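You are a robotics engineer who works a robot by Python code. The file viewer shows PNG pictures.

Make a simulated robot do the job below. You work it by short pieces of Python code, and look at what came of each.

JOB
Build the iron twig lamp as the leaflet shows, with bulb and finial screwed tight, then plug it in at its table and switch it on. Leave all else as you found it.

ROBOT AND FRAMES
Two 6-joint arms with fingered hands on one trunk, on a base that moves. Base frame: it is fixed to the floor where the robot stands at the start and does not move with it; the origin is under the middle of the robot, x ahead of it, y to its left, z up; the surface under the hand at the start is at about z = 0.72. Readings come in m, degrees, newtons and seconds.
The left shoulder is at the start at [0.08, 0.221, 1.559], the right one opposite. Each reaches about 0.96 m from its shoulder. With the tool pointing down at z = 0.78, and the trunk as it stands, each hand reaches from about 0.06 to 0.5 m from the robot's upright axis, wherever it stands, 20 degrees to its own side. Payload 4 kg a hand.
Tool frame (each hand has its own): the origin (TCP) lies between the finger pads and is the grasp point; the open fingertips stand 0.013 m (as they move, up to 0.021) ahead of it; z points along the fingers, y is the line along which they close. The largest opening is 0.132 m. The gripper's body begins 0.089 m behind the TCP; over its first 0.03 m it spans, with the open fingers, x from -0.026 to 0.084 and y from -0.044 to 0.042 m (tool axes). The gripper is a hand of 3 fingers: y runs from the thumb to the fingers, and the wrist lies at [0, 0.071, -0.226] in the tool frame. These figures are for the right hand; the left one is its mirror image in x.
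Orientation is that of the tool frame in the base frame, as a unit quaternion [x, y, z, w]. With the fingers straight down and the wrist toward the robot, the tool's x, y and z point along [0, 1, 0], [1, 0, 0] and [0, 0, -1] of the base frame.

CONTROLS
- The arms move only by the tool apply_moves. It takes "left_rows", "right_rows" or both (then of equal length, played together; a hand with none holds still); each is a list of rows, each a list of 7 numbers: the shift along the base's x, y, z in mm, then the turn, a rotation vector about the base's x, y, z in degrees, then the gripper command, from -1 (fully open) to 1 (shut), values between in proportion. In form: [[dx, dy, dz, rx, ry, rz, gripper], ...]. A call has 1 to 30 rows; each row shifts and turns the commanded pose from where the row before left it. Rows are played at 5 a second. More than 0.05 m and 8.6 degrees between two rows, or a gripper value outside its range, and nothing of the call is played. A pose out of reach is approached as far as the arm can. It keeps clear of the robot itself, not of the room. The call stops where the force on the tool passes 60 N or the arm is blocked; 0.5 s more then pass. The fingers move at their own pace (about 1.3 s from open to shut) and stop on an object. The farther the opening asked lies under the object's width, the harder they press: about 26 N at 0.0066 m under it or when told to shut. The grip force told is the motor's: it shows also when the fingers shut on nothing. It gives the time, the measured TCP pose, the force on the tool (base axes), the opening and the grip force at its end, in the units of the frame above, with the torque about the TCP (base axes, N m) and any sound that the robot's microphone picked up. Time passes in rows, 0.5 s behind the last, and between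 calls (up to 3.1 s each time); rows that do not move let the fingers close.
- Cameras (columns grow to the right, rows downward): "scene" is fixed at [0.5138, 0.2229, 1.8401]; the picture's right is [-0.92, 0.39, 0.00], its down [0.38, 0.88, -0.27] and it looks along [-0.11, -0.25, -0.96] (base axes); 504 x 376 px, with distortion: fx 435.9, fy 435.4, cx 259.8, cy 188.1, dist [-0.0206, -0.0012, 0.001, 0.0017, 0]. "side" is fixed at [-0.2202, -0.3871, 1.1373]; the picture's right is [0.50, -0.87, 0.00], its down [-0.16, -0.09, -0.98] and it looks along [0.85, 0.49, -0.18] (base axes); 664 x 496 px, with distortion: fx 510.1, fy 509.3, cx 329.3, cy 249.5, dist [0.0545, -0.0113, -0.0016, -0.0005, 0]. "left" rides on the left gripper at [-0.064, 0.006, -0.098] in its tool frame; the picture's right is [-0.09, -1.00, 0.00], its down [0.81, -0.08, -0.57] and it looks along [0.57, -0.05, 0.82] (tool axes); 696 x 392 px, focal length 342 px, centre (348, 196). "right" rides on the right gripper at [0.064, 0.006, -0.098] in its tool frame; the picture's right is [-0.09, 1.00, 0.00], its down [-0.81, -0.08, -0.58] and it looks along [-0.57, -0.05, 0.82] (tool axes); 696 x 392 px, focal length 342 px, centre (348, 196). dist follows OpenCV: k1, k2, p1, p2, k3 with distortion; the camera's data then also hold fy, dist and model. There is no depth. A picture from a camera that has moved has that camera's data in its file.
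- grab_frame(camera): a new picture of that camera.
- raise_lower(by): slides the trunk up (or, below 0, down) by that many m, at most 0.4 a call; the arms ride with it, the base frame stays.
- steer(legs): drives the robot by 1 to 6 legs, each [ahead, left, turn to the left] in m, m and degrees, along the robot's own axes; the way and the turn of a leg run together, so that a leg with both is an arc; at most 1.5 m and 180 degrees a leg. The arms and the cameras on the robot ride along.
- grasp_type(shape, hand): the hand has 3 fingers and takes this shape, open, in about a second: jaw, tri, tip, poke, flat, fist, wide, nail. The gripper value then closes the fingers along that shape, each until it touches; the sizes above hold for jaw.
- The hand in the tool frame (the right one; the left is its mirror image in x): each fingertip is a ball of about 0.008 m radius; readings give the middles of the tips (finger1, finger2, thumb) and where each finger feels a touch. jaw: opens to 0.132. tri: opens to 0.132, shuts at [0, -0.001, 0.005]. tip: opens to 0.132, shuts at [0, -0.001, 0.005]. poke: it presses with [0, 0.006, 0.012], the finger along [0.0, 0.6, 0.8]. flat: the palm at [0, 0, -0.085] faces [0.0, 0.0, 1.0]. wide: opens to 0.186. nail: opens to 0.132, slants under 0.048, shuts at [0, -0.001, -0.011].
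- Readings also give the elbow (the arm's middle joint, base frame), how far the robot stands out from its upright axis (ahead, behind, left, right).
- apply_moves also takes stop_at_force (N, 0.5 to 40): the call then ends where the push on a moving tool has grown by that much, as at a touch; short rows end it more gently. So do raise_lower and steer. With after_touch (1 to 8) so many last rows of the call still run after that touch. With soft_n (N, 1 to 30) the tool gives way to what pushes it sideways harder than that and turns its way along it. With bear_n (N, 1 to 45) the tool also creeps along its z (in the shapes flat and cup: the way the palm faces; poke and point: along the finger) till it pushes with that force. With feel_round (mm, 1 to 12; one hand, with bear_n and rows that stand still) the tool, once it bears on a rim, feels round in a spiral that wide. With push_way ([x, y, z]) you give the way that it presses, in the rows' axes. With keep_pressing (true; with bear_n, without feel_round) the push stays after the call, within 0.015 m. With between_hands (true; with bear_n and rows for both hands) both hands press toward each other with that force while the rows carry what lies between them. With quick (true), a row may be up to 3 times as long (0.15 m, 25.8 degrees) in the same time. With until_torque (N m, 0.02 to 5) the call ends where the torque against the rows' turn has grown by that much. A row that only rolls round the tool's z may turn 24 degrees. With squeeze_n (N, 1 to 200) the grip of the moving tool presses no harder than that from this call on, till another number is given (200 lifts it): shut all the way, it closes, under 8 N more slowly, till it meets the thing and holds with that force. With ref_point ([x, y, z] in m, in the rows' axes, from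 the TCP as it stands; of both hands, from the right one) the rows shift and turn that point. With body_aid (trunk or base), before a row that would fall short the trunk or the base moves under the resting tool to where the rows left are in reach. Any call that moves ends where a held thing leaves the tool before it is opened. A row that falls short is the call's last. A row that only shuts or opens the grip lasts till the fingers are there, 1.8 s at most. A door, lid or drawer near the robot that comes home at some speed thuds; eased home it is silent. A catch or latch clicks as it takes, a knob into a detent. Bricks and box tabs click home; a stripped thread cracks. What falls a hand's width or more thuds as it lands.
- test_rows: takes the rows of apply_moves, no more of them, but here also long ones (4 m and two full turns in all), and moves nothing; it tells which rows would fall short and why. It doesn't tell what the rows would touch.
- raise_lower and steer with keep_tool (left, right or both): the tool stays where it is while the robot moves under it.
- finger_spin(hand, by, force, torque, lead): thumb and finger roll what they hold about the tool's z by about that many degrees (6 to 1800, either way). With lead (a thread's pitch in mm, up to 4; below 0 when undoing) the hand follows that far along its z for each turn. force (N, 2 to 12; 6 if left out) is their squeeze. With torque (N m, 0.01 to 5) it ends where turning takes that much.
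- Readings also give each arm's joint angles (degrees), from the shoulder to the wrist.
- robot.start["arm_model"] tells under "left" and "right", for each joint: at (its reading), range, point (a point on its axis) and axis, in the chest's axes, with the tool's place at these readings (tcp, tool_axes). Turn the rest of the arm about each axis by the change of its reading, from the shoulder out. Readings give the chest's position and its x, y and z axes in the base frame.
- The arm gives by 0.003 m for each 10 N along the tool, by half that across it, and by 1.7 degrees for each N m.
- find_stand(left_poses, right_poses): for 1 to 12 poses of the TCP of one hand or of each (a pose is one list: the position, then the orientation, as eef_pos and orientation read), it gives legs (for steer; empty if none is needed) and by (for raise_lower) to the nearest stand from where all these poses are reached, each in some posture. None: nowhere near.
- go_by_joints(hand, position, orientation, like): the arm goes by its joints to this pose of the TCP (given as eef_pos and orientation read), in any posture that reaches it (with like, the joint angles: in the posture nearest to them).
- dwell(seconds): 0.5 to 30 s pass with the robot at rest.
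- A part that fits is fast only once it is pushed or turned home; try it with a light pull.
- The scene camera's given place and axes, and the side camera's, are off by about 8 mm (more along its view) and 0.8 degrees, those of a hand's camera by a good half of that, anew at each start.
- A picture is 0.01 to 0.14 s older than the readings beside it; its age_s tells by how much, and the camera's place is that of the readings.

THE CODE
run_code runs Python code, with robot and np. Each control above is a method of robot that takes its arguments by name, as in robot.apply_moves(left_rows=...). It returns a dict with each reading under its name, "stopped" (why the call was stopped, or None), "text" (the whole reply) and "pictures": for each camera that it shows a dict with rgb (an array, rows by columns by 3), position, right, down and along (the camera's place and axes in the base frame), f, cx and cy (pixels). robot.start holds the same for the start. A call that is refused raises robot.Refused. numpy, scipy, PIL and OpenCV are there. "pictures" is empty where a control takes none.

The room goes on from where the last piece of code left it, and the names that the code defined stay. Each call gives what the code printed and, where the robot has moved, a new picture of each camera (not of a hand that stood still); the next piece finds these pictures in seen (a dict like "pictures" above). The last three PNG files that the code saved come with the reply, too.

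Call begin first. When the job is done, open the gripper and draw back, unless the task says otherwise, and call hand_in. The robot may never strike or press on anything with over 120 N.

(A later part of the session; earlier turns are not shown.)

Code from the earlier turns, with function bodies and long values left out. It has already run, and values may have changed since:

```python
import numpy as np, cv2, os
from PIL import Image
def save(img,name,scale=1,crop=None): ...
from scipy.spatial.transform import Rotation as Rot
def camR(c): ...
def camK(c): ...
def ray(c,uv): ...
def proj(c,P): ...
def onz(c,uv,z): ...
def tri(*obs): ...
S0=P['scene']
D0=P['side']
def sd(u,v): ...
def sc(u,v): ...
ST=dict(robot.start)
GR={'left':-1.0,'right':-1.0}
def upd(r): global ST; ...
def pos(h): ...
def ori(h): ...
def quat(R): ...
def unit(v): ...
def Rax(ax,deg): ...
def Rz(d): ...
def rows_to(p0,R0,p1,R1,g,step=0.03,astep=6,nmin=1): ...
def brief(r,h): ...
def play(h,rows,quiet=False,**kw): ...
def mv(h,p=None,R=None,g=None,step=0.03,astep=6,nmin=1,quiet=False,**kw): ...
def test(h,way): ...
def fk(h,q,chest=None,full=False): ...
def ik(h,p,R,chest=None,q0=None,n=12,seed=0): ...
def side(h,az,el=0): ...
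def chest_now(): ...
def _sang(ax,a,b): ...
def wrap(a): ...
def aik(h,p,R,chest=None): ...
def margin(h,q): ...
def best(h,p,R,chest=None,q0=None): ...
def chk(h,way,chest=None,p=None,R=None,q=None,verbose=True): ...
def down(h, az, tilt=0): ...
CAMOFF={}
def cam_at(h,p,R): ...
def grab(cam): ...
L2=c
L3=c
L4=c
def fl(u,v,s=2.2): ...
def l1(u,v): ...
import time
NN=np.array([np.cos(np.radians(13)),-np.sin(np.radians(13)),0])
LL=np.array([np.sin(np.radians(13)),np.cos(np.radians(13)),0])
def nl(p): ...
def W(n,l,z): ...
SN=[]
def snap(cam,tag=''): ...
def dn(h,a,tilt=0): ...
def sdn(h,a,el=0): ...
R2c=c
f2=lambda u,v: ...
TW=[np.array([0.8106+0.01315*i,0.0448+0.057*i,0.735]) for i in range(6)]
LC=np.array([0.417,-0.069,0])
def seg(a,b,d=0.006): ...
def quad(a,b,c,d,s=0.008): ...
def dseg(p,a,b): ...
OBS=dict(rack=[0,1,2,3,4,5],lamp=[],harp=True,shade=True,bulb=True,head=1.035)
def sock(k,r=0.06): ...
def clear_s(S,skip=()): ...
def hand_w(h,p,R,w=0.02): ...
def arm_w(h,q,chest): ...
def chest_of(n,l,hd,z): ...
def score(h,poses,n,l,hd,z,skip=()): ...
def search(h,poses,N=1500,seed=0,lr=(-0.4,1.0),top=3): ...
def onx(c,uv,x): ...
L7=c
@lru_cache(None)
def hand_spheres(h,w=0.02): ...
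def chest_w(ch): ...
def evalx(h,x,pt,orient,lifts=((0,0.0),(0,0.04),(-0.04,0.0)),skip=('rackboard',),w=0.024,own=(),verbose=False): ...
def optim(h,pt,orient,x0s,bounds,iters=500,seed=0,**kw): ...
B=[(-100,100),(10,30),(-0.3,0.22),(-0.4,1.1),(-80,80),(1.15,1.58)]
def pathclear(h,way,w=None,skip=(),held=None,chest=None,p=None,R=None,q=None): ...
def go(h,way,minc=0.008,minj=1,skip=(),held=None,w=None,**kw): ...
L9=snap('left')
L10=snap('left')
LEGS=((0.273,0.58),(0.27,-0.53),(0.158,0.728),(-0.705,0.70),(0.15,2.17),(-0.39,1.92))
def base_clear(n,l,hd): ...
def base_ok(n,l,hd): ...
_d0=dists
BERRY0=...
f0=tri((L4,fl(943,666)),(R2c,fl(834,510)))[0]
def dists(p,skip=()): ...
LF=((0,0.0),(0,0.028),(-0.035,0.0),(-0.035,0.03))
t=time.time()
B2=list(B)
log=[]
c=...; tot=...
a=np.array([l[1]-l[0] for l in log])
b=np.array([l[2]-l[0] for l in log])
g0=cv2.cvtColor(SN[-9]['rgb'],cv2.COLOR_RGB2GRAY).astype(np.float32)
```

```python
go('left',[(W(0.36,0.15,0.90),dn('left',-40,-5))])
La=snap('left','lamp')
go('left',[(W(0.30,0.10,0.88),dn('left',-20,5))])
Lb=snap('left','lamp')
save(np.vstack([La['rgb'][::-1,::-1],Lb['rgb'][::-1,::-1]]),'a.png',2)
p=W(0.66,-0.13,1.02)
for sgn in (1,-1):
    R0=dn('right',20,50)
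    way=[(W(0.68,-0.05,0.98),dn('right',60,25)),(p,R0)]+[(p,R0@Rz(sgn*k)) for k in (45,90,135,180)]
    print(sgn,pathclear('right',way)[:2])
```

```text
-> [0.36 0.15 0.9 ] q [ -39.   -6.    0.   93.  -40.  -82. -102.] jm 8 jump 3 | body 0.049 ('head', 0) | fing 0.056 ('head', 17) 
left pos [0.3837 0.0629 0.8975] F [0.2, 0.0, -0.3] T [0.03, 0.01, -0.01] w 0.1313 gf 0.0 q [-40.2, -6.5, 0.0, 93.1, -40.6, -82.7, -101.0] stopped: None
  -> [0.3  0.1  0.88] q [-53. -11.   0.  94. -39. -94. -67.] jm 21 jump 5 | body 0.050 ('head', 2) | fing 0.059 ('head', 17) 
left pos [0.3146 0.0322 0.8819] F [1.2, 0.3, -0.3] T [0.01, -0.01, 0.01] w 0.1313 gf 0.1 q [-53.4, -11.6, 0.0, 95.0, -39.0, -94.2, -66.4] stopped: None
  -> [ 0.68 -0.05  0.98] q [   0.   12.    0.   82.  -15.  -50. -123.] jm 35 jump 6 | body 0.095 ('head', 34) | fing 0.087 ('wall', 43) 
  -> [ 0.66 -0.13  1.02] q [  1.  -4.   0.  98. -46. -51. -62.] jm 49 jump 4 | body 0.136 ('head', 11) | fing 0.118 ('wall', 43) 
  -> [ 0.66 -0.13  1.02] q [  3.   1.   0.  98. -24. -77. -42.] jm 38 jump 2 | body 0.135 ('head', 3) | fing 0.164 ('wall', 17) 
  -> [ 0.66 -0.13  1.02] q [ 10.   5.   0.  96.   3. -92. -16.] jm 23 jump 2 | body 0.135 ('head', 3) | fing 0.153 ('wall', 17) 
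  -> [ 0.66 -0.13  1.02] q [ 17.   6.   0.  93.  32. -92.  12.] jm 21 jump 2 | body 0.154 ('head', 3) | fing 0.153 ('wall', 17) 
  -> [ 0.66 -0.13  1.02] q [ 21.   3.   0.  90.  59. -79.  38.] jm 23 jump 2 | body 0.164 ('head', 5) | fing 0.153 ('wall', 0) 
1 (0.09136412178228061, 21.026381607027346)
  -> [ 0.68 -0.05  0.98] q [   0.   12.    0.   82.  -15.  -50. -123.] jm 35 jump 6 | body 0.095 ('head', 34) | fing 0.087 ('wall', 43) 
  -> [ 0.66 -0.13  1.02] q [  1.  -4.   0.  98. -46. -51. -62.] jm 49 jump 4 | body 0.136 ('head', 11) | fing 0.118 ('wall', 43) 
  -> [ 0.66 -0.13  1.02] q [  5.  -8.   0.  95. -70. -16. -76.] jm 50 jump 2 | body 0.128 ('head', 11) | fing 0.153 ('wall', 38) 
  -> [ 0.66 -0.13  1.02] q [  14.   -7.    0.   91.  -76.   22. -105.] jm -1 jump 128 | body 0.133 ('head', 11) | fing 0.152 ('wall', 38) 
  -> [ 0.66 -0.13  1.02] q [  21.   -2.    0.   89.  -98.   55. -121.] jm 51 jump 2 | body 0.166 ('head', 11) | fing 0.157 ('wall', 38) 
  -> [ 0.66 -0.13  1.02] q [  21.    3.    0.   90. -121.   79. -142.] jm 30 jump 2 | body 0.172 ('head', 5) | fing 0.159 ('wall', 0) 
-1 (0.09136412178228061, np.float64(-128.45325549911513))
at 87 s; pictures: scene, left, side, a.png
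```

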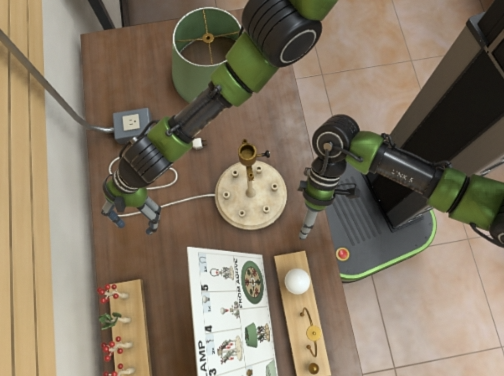

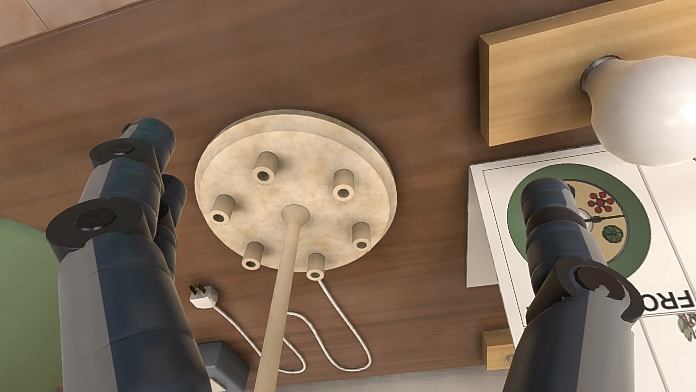

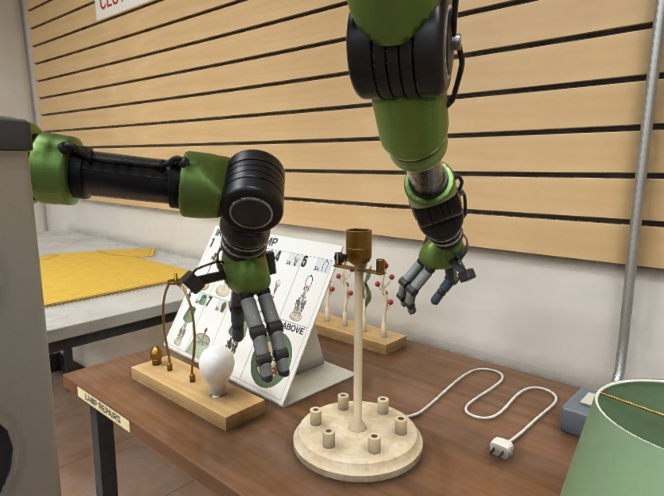

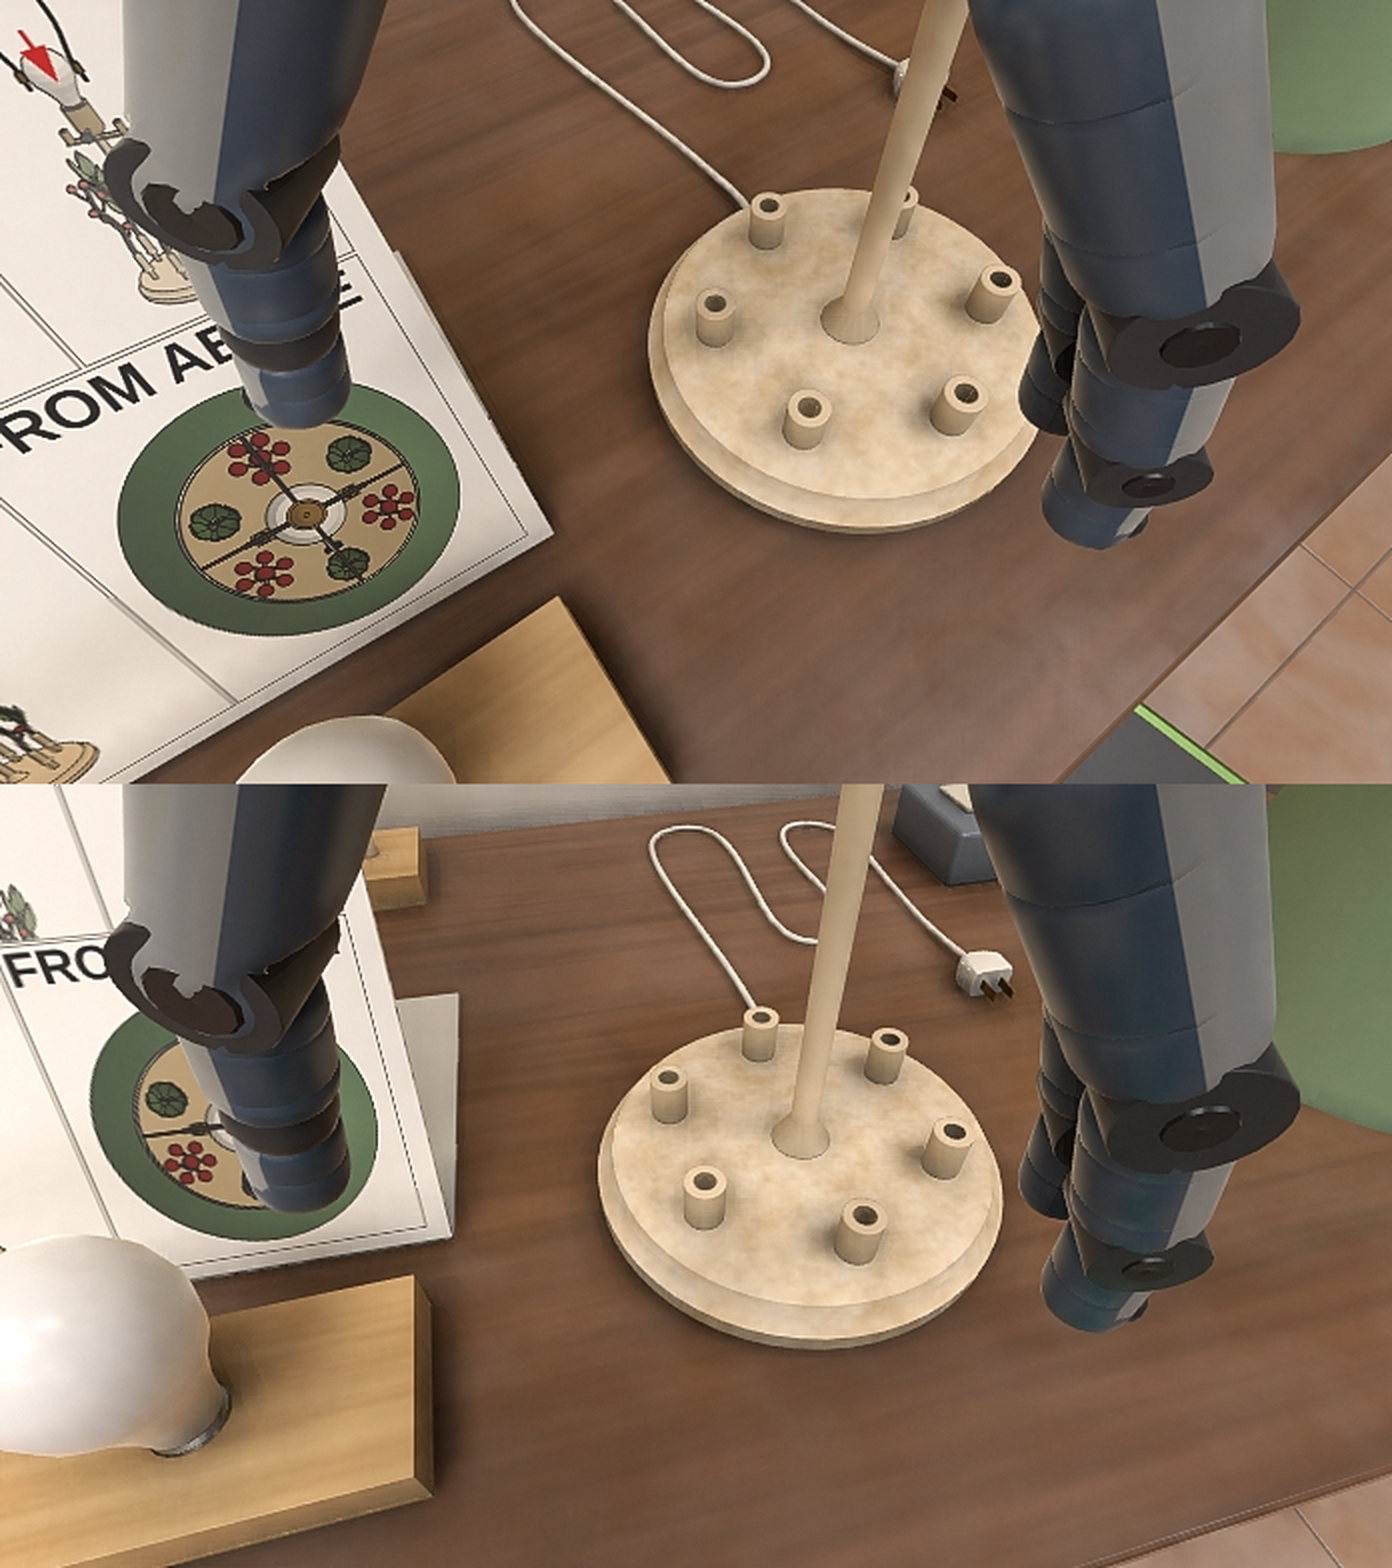

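```python
go('left',[(W(0.26,0.16,1.0),dn('left',-10,5)),((0.30,0.40,1.12),dn('left',20,20))])
p=W(0.66,-0.13,1.02);R0=dn('right',20,50)
go('right',[(W(0.68,-0.05,0.98),dn('right',60,25)),(p,R0)])
Ra_=snap('right','cal')
go('right',[(p,R0@Rz(k)) for k in (45,90)])
Rb_=snap('right','cal')
go('right',[(p,R0@Rz(k)) for k in (135,180)])
Rc_=snap('right','cal')
save(np.vstack([Ra_['rgb'],Rb_['rgb'],Rc_['rgb']]),'a.png',1.3)
```

```text
-> [0.26 0.16 1.  ] q [ -47.  -21.    0.  122.  -41. -111.  -76.] jm 4 jump 3 | body 0.081 ('head', 0) | fing 0.087 ('head', 16) 
  -> [0.202 0.457 1.12 ] q [  33.  -27.    0.  145.  -28.  -83. -114.] jm 2 jump 4 | body 0.182 ('head', 0) | fing 0.123 ('head', 0) 
left pos [0.2969 0.3365 1.0954] F [-0.4, 0.2, -0.1] T [-0.03, 0.01, -0.03] w 0.1313 gf 0.0 q [15.8, -34.0, 0.0, 144.5, -34.9, -83.9, -103.8] stopped: None
  -> [ 0.68 -0.05  0.98] q [   0.   12.    0.   82.  -15.  -50. -123.] jm 35 jump 6 | body 0.094 ('head', 34) | fing 0.088 ('wall', 43) 
  -> [ 0.66 -0.13  1.02] q [  1.  -4.   0.  97. -46. -50. -62.] jm 50 jump 4 | body 0.136 ('head', 11) | fing 0.118 ('wall', 43) 
right pos [ 0.6147 -0.274   1.0176] F [-0.9, -0.1, 0.2] T [0.0, -0.01, -0.01] w 0.0525 gf 0.0 q [0.7, -4.1, 0.0, 97.8, -46.1, -50.9, -62.4] stopped: None
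  -> [ 0.66 -0.13  1.02] q [  3.   2.   0.  98. -24. -77. -42.] jm 38 jump 2 | body 0.135 ('head', 3) | fing 0.164 ('wall', 17) 
  -> [ 0.66 -0.13  1.02] q [ 10.   5.   0.  96.   3. -92. -16.] jm 23 jump 2 | body 0.135 ('head', 3) | fing 0.153 ('wall', 17) 
right pos [ 0.6146 -0.274   1.019 ] F [0.6, -0.5, 0.3] T [-0.01, -0.01, 0.01] w 0.0525 gf 0.0 q [9.3, 4.8, 0.0, 96.8, 2.5, -91.9, -15.8] stopped: None
  -> [ 0.66 -0.13  1.02] q [ 17.   6.   0.  93.  32. -92.  12.] jm 21 jump 2 | body 0.153 ('head', 3) | fing 0.152 ('wall', 17) 
  -> [ 0.66 -0.13  1.02] q [ 21.   3.   0.  90.  59. -79.  38.] jm 23 jump 2 | body 0.164 ('head', 5) | fing 0.153 ('wall', 0) 
right pos [ 0.6132 -0.275   1.0198] F [0.5, 0.2, -0.6] T [0.01, 0.03, 0.01] w 0.0525 gf 0.1 q [21.4, 2.3, 0.0, 90.9, 59.0, -79.4, 38.1] stopped: None
at 104 s; pictures: scene, right, left, side, a.png
```

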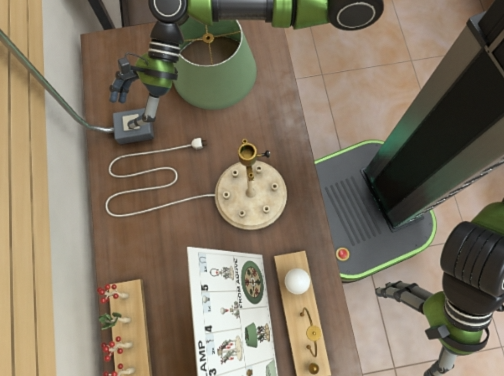

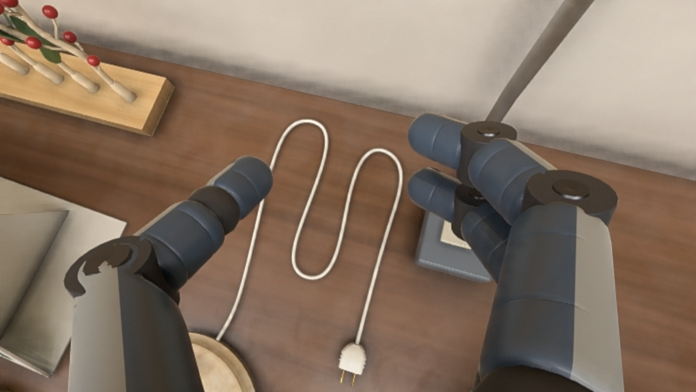

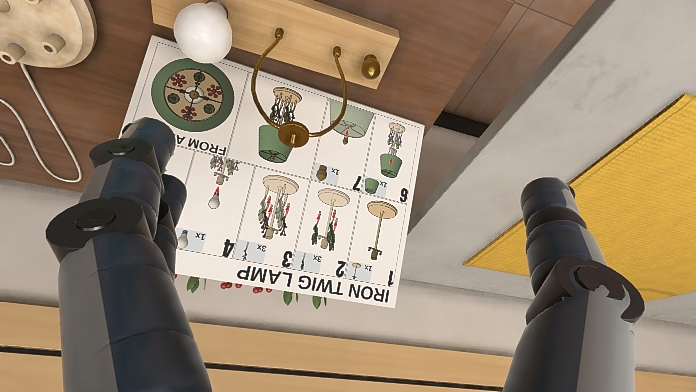

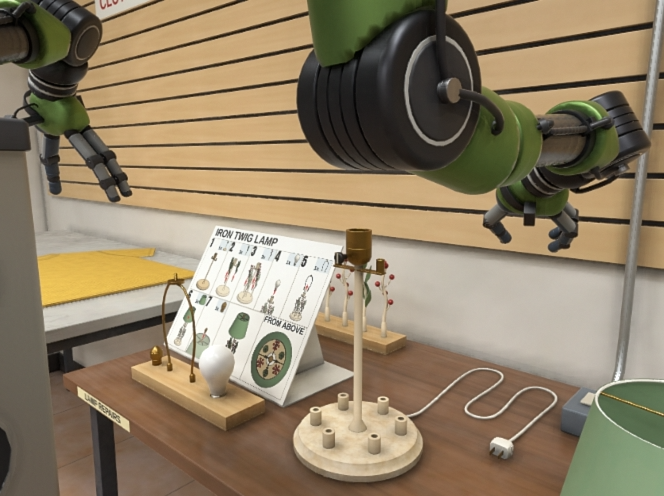

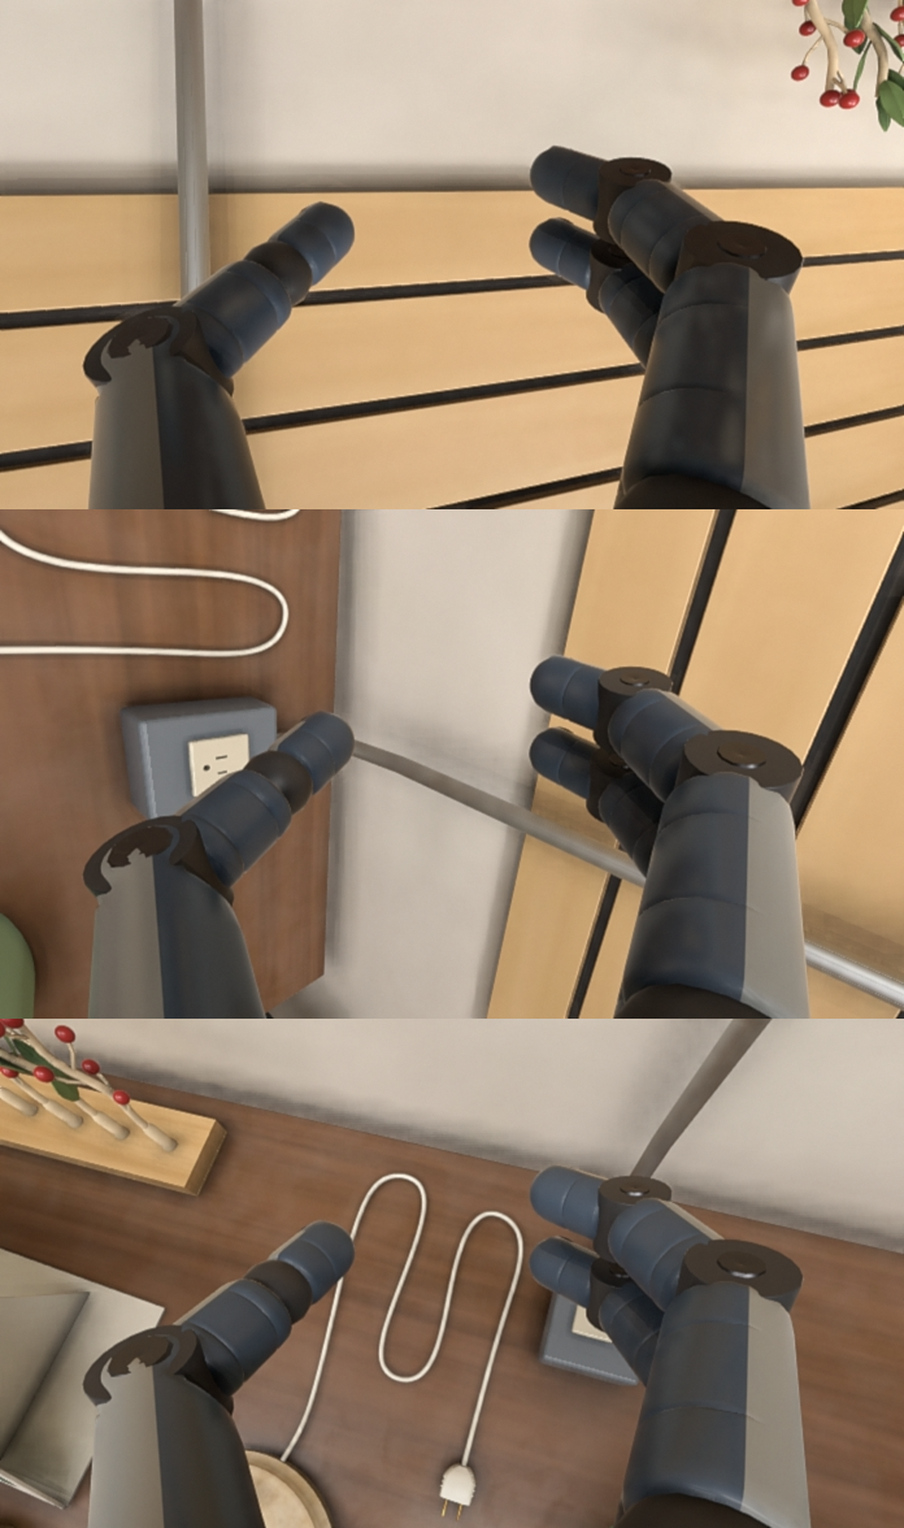

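```python
def rtest(h,way):
    p,R=pos(h),ori(h);rows=[]
    for p1,R1 in way:
        rows+=rows_to(p,R,p1,R1,GR[h],0.08,15); p,R=np.array(p1),R1
    if len(rows)>30: return 'too long'
    return robot.test_rows(**{h+'_rows':[[float(x) for x in row] for row in rows]})['text']
def go(h,way,minc=0.008,minj=1,skip=(),held=None,w=None,force=False,**kw):
    c,m,_=pathclear(h,way,w=w,skip=skip,held=held)
    if c<minc or m<minj: raise RuntimeError('path refused: clear %.3f joints %.0f'%(c,m))
    tx=rtest(h,way)
    if 'fall short' in tx and 'would fall short' in tx.split('\n')[0] and not force: raise RuntimeError(tx)
    for p,R in way:
        r=mv(h,p,R,quiet=True,**kw)
        if r['stopped']: brief(r,h);raise RuntimeError('stopped '+str(r['stopped']))
        e=np.linalg.norm(pos(h)-p)
        if e>0.008: brief(r,h);print(r['text'][-400:]);raise RuntimeError('fell short by %.3f'%e)
    brief(r,h);return r
print(rtest('right',[(W(0.50,-0.08,0.96),sdn('right',70,25))]))
go('right',[(W(0.50,-0.08,0.96),sdn('right',70,25)),(W(0.46,-0.06,0.90),sdn('right',70,25))])
Rd_=snap('right','lamp')
go('right',[(W(0.52,-0.04,0.89),sdn('right',95,25))])
Re_=snap('right','lamp')
save(np.vstack([Rd_['rgb'],Re_['rgb']]),'a.png',2)
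```

```text
right hand would fall short: row 4 (row 4: joint 5 at its end (1 is at the shoulder); short by 0.015 m and 5.0 degrees; the last pose is in reach with the trunk moved by -0.6 m; with body_aid the robot looks for a place from which the rows are in reach)
right fingertips at the last pose, as now bent (base frame): [[0.503, -0.201, 0.97], [0.498, -0.21, 0.948], [0.442, -0.168, 0.96]]
  -> [ 0.5  -0.08  0.96] q [  28.    4.    0.   69.   58. -118.  -14.] jm -3 jump 4 | body 0.100 ('shade', 2) | fing 0.046 ('head', 38) 
  -> [ 0.46 -0.06  0.9 ] q [  26.    2.    0.   60.   55. -110.  -23.] jm -1 jump 2 | body 0.052 ('shade', 8) | fing 0.045 ('head', 38) 
Traceback (most recent call last):
  File "code29", line 20, in <module>
    go('right',[(W(0.50,-0.08,0.96),sdn('right',70,25)),(W(0.46,-0.06,0.90),sdn('right',70,25))])
    ~~^^^^^^^^^^^^^^^^^^^^^^^^^^^^^^^^^^^^^^^^^^^^^^^^^^^^^^^^^^^^^^^^^^^^^^^^^^^^^^^^^^^^^^^^^^^
  File "code29", line 10, in go
    if c<minc or m<minj: raise RuntimeError('path refused: clear %.3f joints %.0f'%(c,m))
                         ^^^^^^^^^^^^^^^^^^^^^^^^^^^^^^^^^^^^^^^^^^^^^^^^^^^^^^^^^^^^^^^^
RuntimeError: path refused: clear 0.049 joints -3
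at 104 s; pictures: scene, side
```

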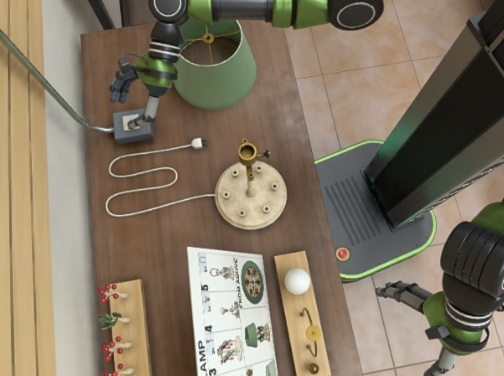

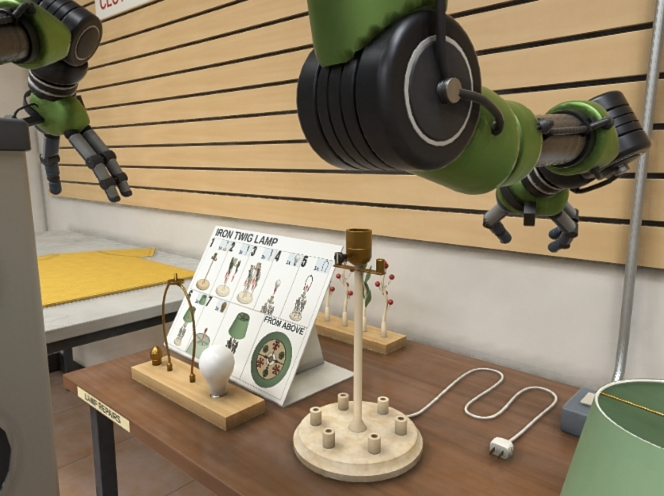

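```python
def darkblob(c,uv,r=6):
    g=cv2.cvtColor(c['rgb'],cv2.COLOR_RGB2GRAY).astype(float)
    u,v=uv
    for it in range(3):
        u0,v0=int(round(u)),int(round(v))
        if u0<r+1 or v0<r+1 or u0>g.shape[1]-r-2 or v0>g.shape[0]-r-2: return None
        pch=g[v0-r:v0+r+1,u0-r:u0+r+1];yy,xx=np.mgrid[-r:r+1,-r:r+1]
        m=(xx**2+yy**2<=r*r)
        lo,hi=pch[m].min(),np.percentile(pch[m],85);th=(lo*0.4+hi*0.6)
        b=((pch<th)&m).astype(np.uint8);nlab,lab=cv2.connectedComponents(b)
        if nlab<2: return None
        k=min(range(1,nlab),key=lambda k:np.hypot(xx[lab==k].mean(),yy[lab==k].mean()))
        wgt=(lab==k)*np.clip((th-pch)/(0.3*(hi-lo)),0,1)
        u,v=u0+(wgt*xx).sum()/wgt.sum(),v0+(wgt*yy).sum()/wgt.sum()
    return np.array([u,v])
def lb(u,v): return fl(u,v-784,2)
obs=[]
def add(c,k,uv,r=6):
    b=darkblob(c,uv,r);print(k,np.round(b-np.array(uv),1),end=' ');obs.append((c,k,b))
for k,uv in {0:(769,205),1:(715,303),2:(810,407),3:(964,393),4:(1000,279)}.items(): add(La,k,f2(*uv),7)
for k,uv in {0:(762,1018),1:(668,1077),2:(704,1181),3:(866,1214),4:(955,1131),5:(890,1039)}.items(): add(Lb,k,lb(*uv),7)
Lc=[c for c in SN if c.get('tag')=='cal' and c['cam']=='left'][-1]
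for k,uv in {0:(205,183),1:(241,158),2:(225,110),3:(167,86)}.items(): add(Lc,k,uv,5)
for k,uv in {0:(1428,525),1:(1290,605),2:(1350,824)}.items(): add(L3,k,fl(*uv),9)
for k,uv in {0:(1336,628),1:(1234,688),2:(1271,838),5:(1480,707)}.items(): add(L2,k,fl(*uv),6)
for k,uv in {0:(874,427),1:(871,474),2:(936,513),3:(999,496),4:(991,446),5:(930,414)}.items(): add(L7,k,f2(*uv),4)
for k,uv in {0:(677,583),1:(726,639),2:(799,627),3:(824,560),4:(777,508),5:(705,518)}.items(): add(S0,k,(uv[0]/3-.33,uv[1]/3-.33),2)
for k,uv in {0:(921,697),1:(782,684),2:(684,735),3:(731,808),4:(890,827),5:(984,766)}.items(): add(D0,k,np.array(sd(*uv))-.36,3)
print()
for k in range(6):
    p,e=tri(*[(c,uv) for c,kk,uv in obs if kk==k and c not in ()]) if False else tri(*[(c,uv) for c,kk,uv in obs if kk==k and c.get('cam')=='left'])
    print(k,nl(p),e)
```

```text
0 [-0.1 -0.3] 1 [-0.3 -0.4] 2 [ 0.2 -0.3] 3 [-1.2 -0.2] 4 [-0.6 -0.3] 0 [0.3 0.3] 1 [-0.3 -0.4] 2 [-0.5 -0.3] 3 [ 0.3 -0.8] 4 [ 0.2 -0.3] 5 [-0.3 -0.3] 0 [0.6 0.8] 1 [-0.7  1.2] 2 [0.4 0.2] 3 [0.8 0.6] 0 [ 0.3 -0.8] 1 [ 0.1 -0.7] 2 [-0.2 -0.2] 0 [-0.2 -0.5] 1 [-1.3 -0.4] 2 [-0.8 -1.8] 5 [-0.3  0.9] 0 [-0.4  0.2] 1 [-1.6 -0.2] 2 [-1.   0.5] 3 [-0.1  0.3] 4 [-0.   0.4] 5 [-0.4  0. ] 0 [0.4 0.1] 1 [-0.2 -0.1] 2 [ 0.1 -0.2] 3 [-0.1 -0.7] 4 [-0.2 -1.4] 5 [-0.1 -0.3] 0 [-0.2 -0.3] 1 [-0.4 -0.5] 2 [ 0.2 -0.5] 3 [-0.4 -0.2] 4 [ 0.  -0.2] 5 [-0.4 -0.5] 
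0 [0.4903 0.0177 0.7657] [0.0029, 0.0007, 0.0019, 0.0046, 0.0022, 0.0064]
1 [0.458  0.0726 0.7661] [0.0031, 0.001, 0.0019, 0.0046, 0.0023, 0.0061]
2 [0.3948 0.0727 0.7666] [0.0029, 0.0014, 0.0019, 0.0048, 0.0025, 0.0061]
3 [0.362  0.0194 0.772 ] [0.0006, 0.0021, 0.003, 0.0041]
4 [ 0.3946 -0.0376  0.7697] [0.0017, 0.0023, 0.004]
5 [ 0.4586 -0.0371  0.7682] [0.0018, 0.0036, 0.0048]
at 104 s; pictures: none, as the robot has not moved
```

```python
def nomcam(h):
    sx=1 if h=='right' else -1
    Ms=[camR(c)@c['tR'] for c in SN if c.get('cam')==h and 'tR' in c]
    os_=[c['tR'].T@(np.array(c['position'])-c['tp']) for c in SN if c.get('cam')==h and 'tR' in c]
    M=Rot.from_matrix(np.array(Ms)).mean().as_matrix()
    return np.array([sx*0.064,0.006,-0.098]),M,np.mean(os_,0)
for h in ('left','right'):
    o,M,om=nomcam(h);print(h,om,M);CAMOFF[h]=(o,M)
def ball_outline(c,p,r,n=60):
    o=np.array(c['position']);d=np.array(p)-o;D=np.linalg.norm(d);d/=D
    a=unit(np.cross(d,[0.3,0.5,0.8]));b=np.cross(d,a);s=r/D;t=np.linspace(0,2*np.pi,n)
    return proj(c,o+D*(np.sqrt(1-s*s)*d+s*(np.cos(t)[:,None]*a+np.sin(t)[:,None]*b)))
def overlay(img,curves,scale,crop=None,name=None,pts=()):
    x0,y0,x1,y1=crop or (0,0,img.shape[1],img.shape[0])
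    im=cv2.resize(np.ascontiguousarray(img[y0:y1,x0:x1]),None,fx=scale,fy=scale,interpolation=cv2.INTER_CUBIC)
    T=lambda q:(((np.atleast_2d(q)-[x0,y0]+0.5)*scale-0.5)*16).astype(np.int32)
    for cu in curves: cv2.polylines(im,[T(cu)],False,(0,255,0),1,cv2.LINE_AA,4)
    for q in pts: cv2.circle(im,tuple(int(v) for v in T(q)[0]),40,(255,0,255),1,cv2.LINE_AA,4)
    if name: Image.fromarray(im).save(name)
    return im
TIPL=np.array([[-0.012,0.0738,0.005],[0.012,0.0738,0.005],[0,-0.0747,0.004]])
ct=cam_at('left',np.zeros(3),np.eye(3))
overlay(L4['rgb'],[ball_outline(ct,p,0.008) for p in TIPL],3,(90,100,600,260),'a.png')
print(ST['right_fingertips'],ST['right_width'])
TIPR=np.array([[0.012,0.0342,0.005],[-0.012,0.0342,0.005],[0,-0.0352,0.004]])
ct=cam_at('right',np.zeros(3),np.eye(3))
overlay(Ra_['rgb'],[ball_outline(ct,p,0.008) for p in TIPR],4,(180,90,540,260),'b.png')
```

```text
left [-0.0647  0.0066 -0.0997] [[-0.0934 -0.9956  0.0001]
 [ 0.8147 -0.0765 -0.5748]
 [ 0.5723 -0.0536  0.8183]]
right [ 0.0644  0.007  -0.0978] [[-0.0938  0.9956  0.0003]
 [-0.8145 -0.0765 -0.5751]
 [-0.5725 -0.0542  0.8181]]
[[0.012, 0.0339, 0.0058], [-0.0126, 0.034, 0.0052], [0.0, -0.035, 0.0042]] 0.0525
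at 104 s; pictures: a.png, b.png
```

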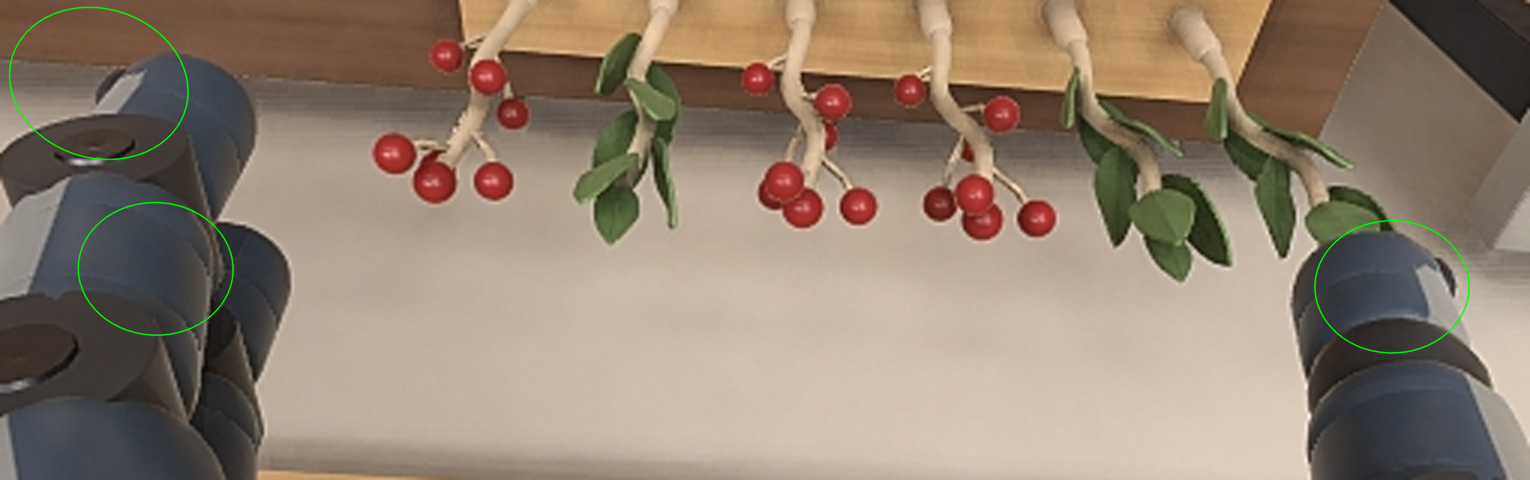

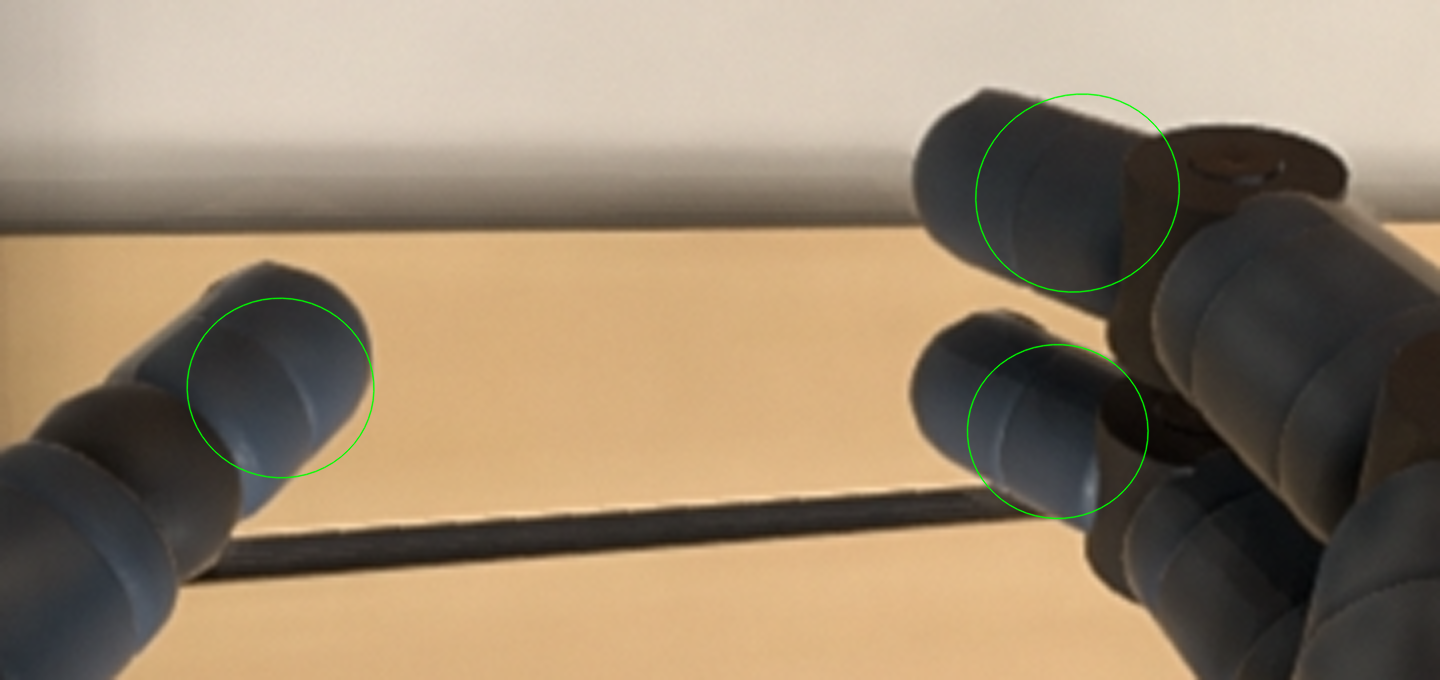

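```python
OBS['rack']=[0,1,2,3,4,5]
def look(h,target,R,dist,uv=(348,196)):
    o,M=CAMOFF[h];d=M.T@np.array([(uv[0]-348)/342.4,(uv[1]-196)/342.4,1]);d/=np.linalg.norm(d)
    return np.array(target)-R@(o+d*dist)
tg=LC+[0,0,0.765]
cands=[]
for R,d in ((sdn('right',45,20),0.33),(sdn('right',25,10),0.30),(sdn('right',35,25)@Rz(-45),0.33),(sdn('right',15,40)@Rz(-90),0.33),(dn('right',50,10),0.30),(dn('right',90,0),0.30)):
    p=look('right',tg,R,d,(348,150));cands.append((p,R))
    q,m=best('right',p,R);print(nl(p),np.round(q),m,clear_s(hand_w('right',p,R,0.13)))
pathclear('right',[(W(0.50,-0.13,1.0),sdn('right',35,25))]+cands,w=0.1)
```

```text
[ 0.3194 -0.0876  0.9138] [  57.  -27.    0.   84.   53. -112.  -33.] 2.517971737317467 (0.12017367261647838, 'shade', 18)
[ 0.2863 -0.0444  0.8668] [ 171.  -29.    0.   62.  -45. -107. -107.] -64.12037057170443 (0.13159562256677232, 'table', 18)
[ 0.2686 -0.0125  0.9087] [-48. -43.   0. 102.  32. -20.  29.] 23.029370205823056 (0.0757515153508101, 'head', 0)
[0.2602 0.0738 0.8966] [-74. -20.   0. 100. -10. -77.  74.] 32.89087539537225 (0.08036370346417948, 'head', 18)
[ 0.351  -0.0469  0.9179] [-36. -24.   0. 110. -41. -79. -82.] 36.30205184414815 (0.056146135998546245, 'head', 32)
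[ 0.4148 -0.0471  0.9332] [ -22.  -17.    0.  109.  -25.  -59. -139.] 33.41313181007337 (0.02121332486461272, 'head', 55)
  -> [ 0.5  -0.13  1.  ] q [ 36. -15.   0.  96.  69. -97.   4.] jm 18 jump 3 | body 0.125 ('head', 5) | fing 0.058 ('head', 37) 
  -> [ 0.319 -0.088  0.914] q [  57.  -27.    0.   84.   53. -112.  -33.] jm 3 jump 3 | body 0.112 ('shade', 11) | fing 0.037 ('head', 34) 
  -> [ 0.286 -0.044  0.867] q [ 171.  -29.    0.   62.  -45. -107. -107.] jm -64 jump 79 | body 0.131 ('shade', 11) | fing 0.120 ('head', 0) 
  -> [ 0.269 -0.012  0.909] q [-48. -43.   0. 102.  32. -20.  29.] jm -58 jump 62 | body 0.150 ('table', 0) | fing 0.084 ('head', 0) 
  -> [0.26  0.074 0.897] q [-74. -20.   0. 100. -10. -77.  74.] jm 24 jump 21 | body 0.154 ('head', 0) | fing 0.074 ('head', 0) 
  -> [ 0.351 -0.047  0.918] q [-36. -24.   0. 110. -41. -79. -82.] jm 24 jump 4 | body 0.057 ('head', 1) | fing 0.055 ('head', 29) 
  -> [ 0.415 -0.047  0.933] q [ -22.  -17.    0.  109.  -25.  -59. -139.] jm 33 jump 5 | body 0.021 ('head', 1) | fing 0.021 ('head', 48)
at 104 s; pictures: none, as the robot has not moved
```

```python
def base_now():
    x,y,hd=ST['robot x, y, heading'];p=nl([x,y,0]);return p[0],p[1],hd+13
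HELD={'left':None,'right':None}
def robot_spheres():
    out=[]
    ch=chest_now()
    for h in('left','right'):
        S=[hand_w(h,pos(h),ori(h),round(ST[h+'_width'],3)),arm_w(h,np.array(ST[h+'_joint angles']),ch)]
        if HELD[h] is not None:
            x=HELD[h].copy();x[:,:3]=x[:,:3]@ori(h).T+pos(h);S.append(x)
        out.append(np.vstack(S))
    out.append(chest_w(ch));return out
def drive_check(wps,skip=()):
    # wps: list of (n,l,heading,dz); each changes either place, heading or height
    n0,l0,h0=base_now();b0=W(n0,l0,0);SS=robot_spheres();cur=np.array([n0,l0,h0,0.]);worst=9;bw=9
    for wp in wps:
        wp=np.array(wp,float);k=int(max(2,np.linalg.norm(wp[[0,1,3]]-cur[[0,1,3]])/0.02,abs(wp[2]-cur[2])/2));cs=[(9,)]*3;bc=9
        for t in np.linspace(0,1,k+1)[1:]:
            x=cur+(wp-cur)*t;bc=min(bc,base_clear(*x[:3]))
            for i,S in enumerate(SS):
                S=S.copy();S[:,:3]=(S[:,:3]-b0)@Rz(x[2]-h0).T+W(x[0],x[1],x[3]);c=clear_s(S,skip)
                if c[0]<cs[i][0]: cs[i]=c
        print('  drive',wp,'base %.3f'%bc,[('%.3f'%c[0],)+c[1:] for c in cs]);cur=wp
        worst=min(worst,min(c[0] for c in cs));bw=min(bw,bc)
    return worst,bw
def drive(wps,minc=0.025,minb=0.035,skip=()):
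    c,b=drive_check(wps,skip)
    if c<minc or b<minb: raise RuntimeError('drive refused %.3f %.3f'%(c,b))
    dz0=0
    for n,l,hd,dz in wps:
        n0,l0,h0=base_now()
        d=Rz(-(h0-13))@(W(n,l,0)-W(n0,l0,0));legs=[]
        if abs(dz-dz0)>1e-4:
            r=upd(robot.raise_lower(by=float(dz-dz0)));dz0=dz
            if r['stopped']: raise RuntimeError(str(r['stopped']))
            continue
        if np.linalg.norm(d)>0.012 and abs(hd-h0)<3: legs.append([float(d[0]),float(d[1]),0.])
        elif abs(hd-h0)>=3: legs.append([0.,0.,float(hd-h0)])
        if legs:
            r=upd(robot.steer(legs=legs))
            if r['stopped']: print(r['text']);raise RuntimeError(str(r['stopped']))
    print('base',np.round(base_now(),3),'chest z',ST['chest position'][2])
go('right',[(W(0.60,-0.15,1.13),sdn('right',20,25))])
go('left',[(np.array((0.42,0.42,1.2)),dn('left',15,20))])
n0,l0,h0=base_now()
drive([(-0.14,0,h0,0),(-0.14,0,h0,-0.15)])
```

```text
-> [ 0.6  -0.15  1.13] q [ 29.  -9.   0. 112.  69. -84.  33.] jm 31 jump 3 | body 0.172 ('head', 5) | fing 0.166 ('wall', 0) 
right pos [ 0.5496 -0.2815  1.1306] F [-0.2, -0.3, -0.6] T [0.02, 0.03, 0.0] w 0.0525 gf 0.1 q [29.4, -9.7, 0.0, 113.3, 69.2, -84.2, 33.3] stopped: None
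  -> [0.315 0.504 1.2  ] q [  25.    0.    0.  137.  -30. -102. -122.] jm 3 jump 3 | body 0.284 ('harp', 0) | fing 0.187 ('harp', 0) 
Traceback (most recent call last):
  File "code33", line 45, in <module>
    go('left',[(np.array((0.42,0.42,1.2)),dn('left',15,20))])
    ~~^^^^^^^^^^^^^^^^^^^^^^^^^^^^^^^^^^^^^^^^^^^^^^^^^^^^^^^
  File "code29", line 12, in go
    if 'fall short' in tx and 'would fall short' in tx.split('\n')[0] and not force: raise RuntimeError(tx)
                                                                                     ^^^^^^^^^^^^^^^^^^^^^^
RuntimeError: left hand would fall short: row 1, 2, 3 (row 1: the arm would meet the robot's body; short by 0.04 m and 1.0 degrees; another posture of the arm reaches the last pose; with body_aid the robot looks for a place from which the rows are in reach)
left fingertips at the last pose, as now bent (base frame): [[0.415, 0.344, 1.191], [0.437, 0.345, 1.199], [0.42, 0.494, 1.196]]
at 106 s; pictures: scene, right, side
```

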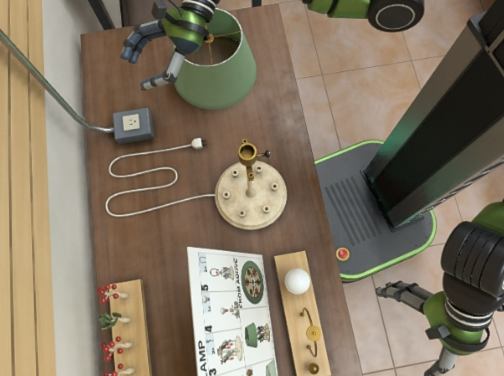

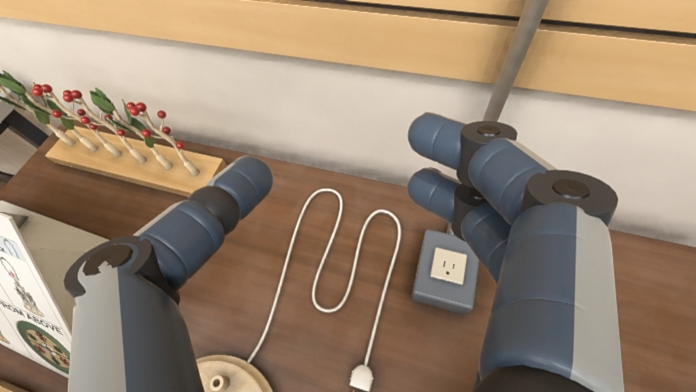

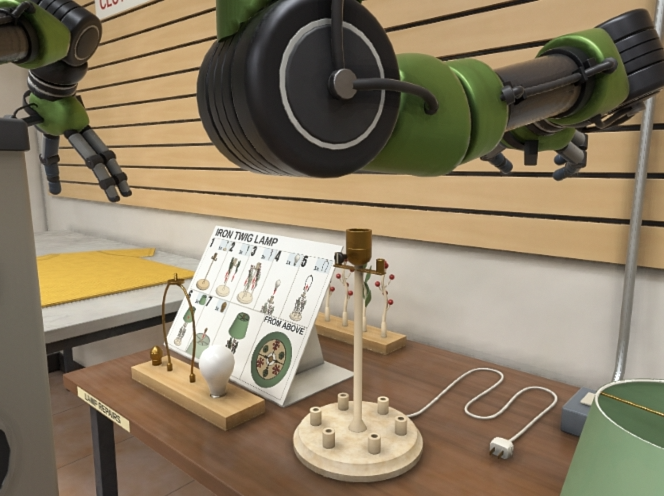

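```python
p=np.array([0.58,0.36,1.12]);R0=dn('left',5,50)
go('left',[(np.array((0.48,0.33,1.11)),dn('left',10,20)),(p,R0)])
go('left',[(p,R0@Rz(-k)) for k in (45,90)]);Ld=snap('left','cal')
go('left',[(p,R0@Rz(-k)) for k in (135,180)]);Le=snap('left','cal')
go('left',[(np.array((0.50,0.36,1.20)),sdn('left',20,20))]);Lf=snap('left','cal')
Rf_=snap('right','cal')
n0,l0,h0=base_now()
drive([(-0.14,0,h0,0),(-0.14,0,h0,-0.15)])
print(ST['text'])
```

```text
-> [0.393 0.43  1.11 ] q [   8.   -4.    0.  124.  -36.  -92. -104.] jm 4 jump 3 | body 0.233 ('harp', 3) | fing 0.158 ('harp', 18) 
  -> [0.484 0.481 1.12 ] q [ 16.  -6.   0. 116. -25. -55. -91.] jm 23 jump 4 | body 0.189 ('harp', 3) | fing 0.159 ('leaflet', 18) 
left pos [0.5803 0.3609 1.1198] F [0.2, -0.8, 1.2] T [-0.02, 0.01, 0.0] w 0.1313 gf 0.0 q [16.4, -6.2, 0.0, 116.6, -25.2, -54.7, -91.2] stopped: None
  -> [0.484 0.481 1.12 ] q [ 17.   2.   0. 115. -17. -88. -62.] jm 27 jump 3 | body 0.187 ('harp', 3) | fing 0.159 ('leaflet', 18) 
  -> [0.484 0.481 1.12 ] q [  23.    8.    0.  110.    5. -109.  -29.] jm 6 jump 3 | body 0.202 ('harp', 3) | fing 0.157 ('harp', 36) 
left pos [0.5819 0.3588 1.12  ] F [0.4, -0.1, 0.0] T [0.02, 0.02, -0.01] w 0.1313 gf 0.1 q [22.6, 7.2, 0.0, 111.2, 5.2, -109.8, -28.4] stopped: None
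  -> [0.484 0.481 1.12 ] q [  29.    9.    0.  105.   36. -113.   10.] jm 1 jump 3 | body 0.225 ('harp', 5) | fing 0.154 ('harp', 36) 
  -> [0.484 0.481 1.12 ] q [ 34.   6.   0. 103.  62. -99.  45.] jm 2 jump 3 | body 0.230 ('harp', 5) | fing 0.157 ('leaflet', 36) 
left pos [0.5799 0.3593 1.1197] F [0.4, 0.1, 0.7] T [-0.04, 0.01, 0.01] w 0.1313 gf 0.2 q [34.6, 5.5, 0.0, 104.0, 61.8, -99.6, 45.4] stopped: None
  -> [0.406 0.463 1.2  ] q [ 42. -15.   0. 126.  71. -84.  38.] jm 17 jump 3 | body 0.241 ('harp', 1) | fing 0.173 ('leaflet', 36) 
left pos [0.5002 0.3592 1.2006] F [0.1, 0.0, 0.2] T [0.02, -0.02, -0.02] w 0.1313 gf 0.1 q [42.6, -15.0, 0.0, 126.9, 71.1, -84.6, 37.5] stopped: None
  drive [-0.14  0.   12.8   0.  ] base 0.256 [('0.256', 'harp', 36), ('0.141', 'head', 38), ('0.448', 'head', 3)]
  drive [-0.14  0.   12.8  -0.15] base 0.276 [('0.115', 'harp', 36), ('0.066', 'head', 43), ('0.456', 'head', 3)]
base [-0.141  0.    12.8  ] chest z 1.4094
clock: 124.0
left_eef_pos: [0.3639, 0.3903, 1.0518]
left_orientation: [-0.048, 0.817, 0.035, 0.573]
left_contact_force: [0.5, -0.8, 0.0]
left_torque: [0.01, 0.0, -0.02]
left_width: 0.1313
left_grasp_force: 0.0
left_shape: jaw
left_fingertips: [[-0.0123, 0.0737, 0.0048], [0.0117, 0.074, 0.0052], [0.0003, -0.0753, 0.0033]]
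left_joint angles: [42.5, -15.1, 0.0, 126.9, 71.2, -84.3, 37.3]
left_elbow: [-0.1028, 0.2097, 1.0363]
right_eef_pos: [0.4163, -0.2497, 0.9818]
right_orientation: [0.842, 0.049, 0.537, -0.033]
right_contact_force: [-0.3, -0.4, -0.9]
right_torque: [0.0, -0.02, -0.02]
right_width: 0.0525
right_grasp_force: 0.0
right_shape: jaw
right_fingertips: [[0.012, 0.0339, 0.0058], [-0.0126, 0.034, 0.0052], [0.0, -0.035, 0.0042]]
right_joint angles: [29.5, -9.6, 0.0, 113.4, 69.2, -84.3, 33.3]
right_elbow: [-0.0783, -0.175, 1.0329]
trunk travel left (down, up): [-0.661, 0.179]
robot x, y, heading: [-0.1373, 0.0321, -0.2]
stands out: [0.578, 0.29, 0.47, 0.442]
chest position: [-0.1335, 0.0311, 1.4094]
chest axes: [[1.0, 0.0001, -0.0014], [-0.0001, 1.0, 0.0], [0.0014, 0.0, 1.0]]
at 124 s; pictures: scene, right, left, side
```

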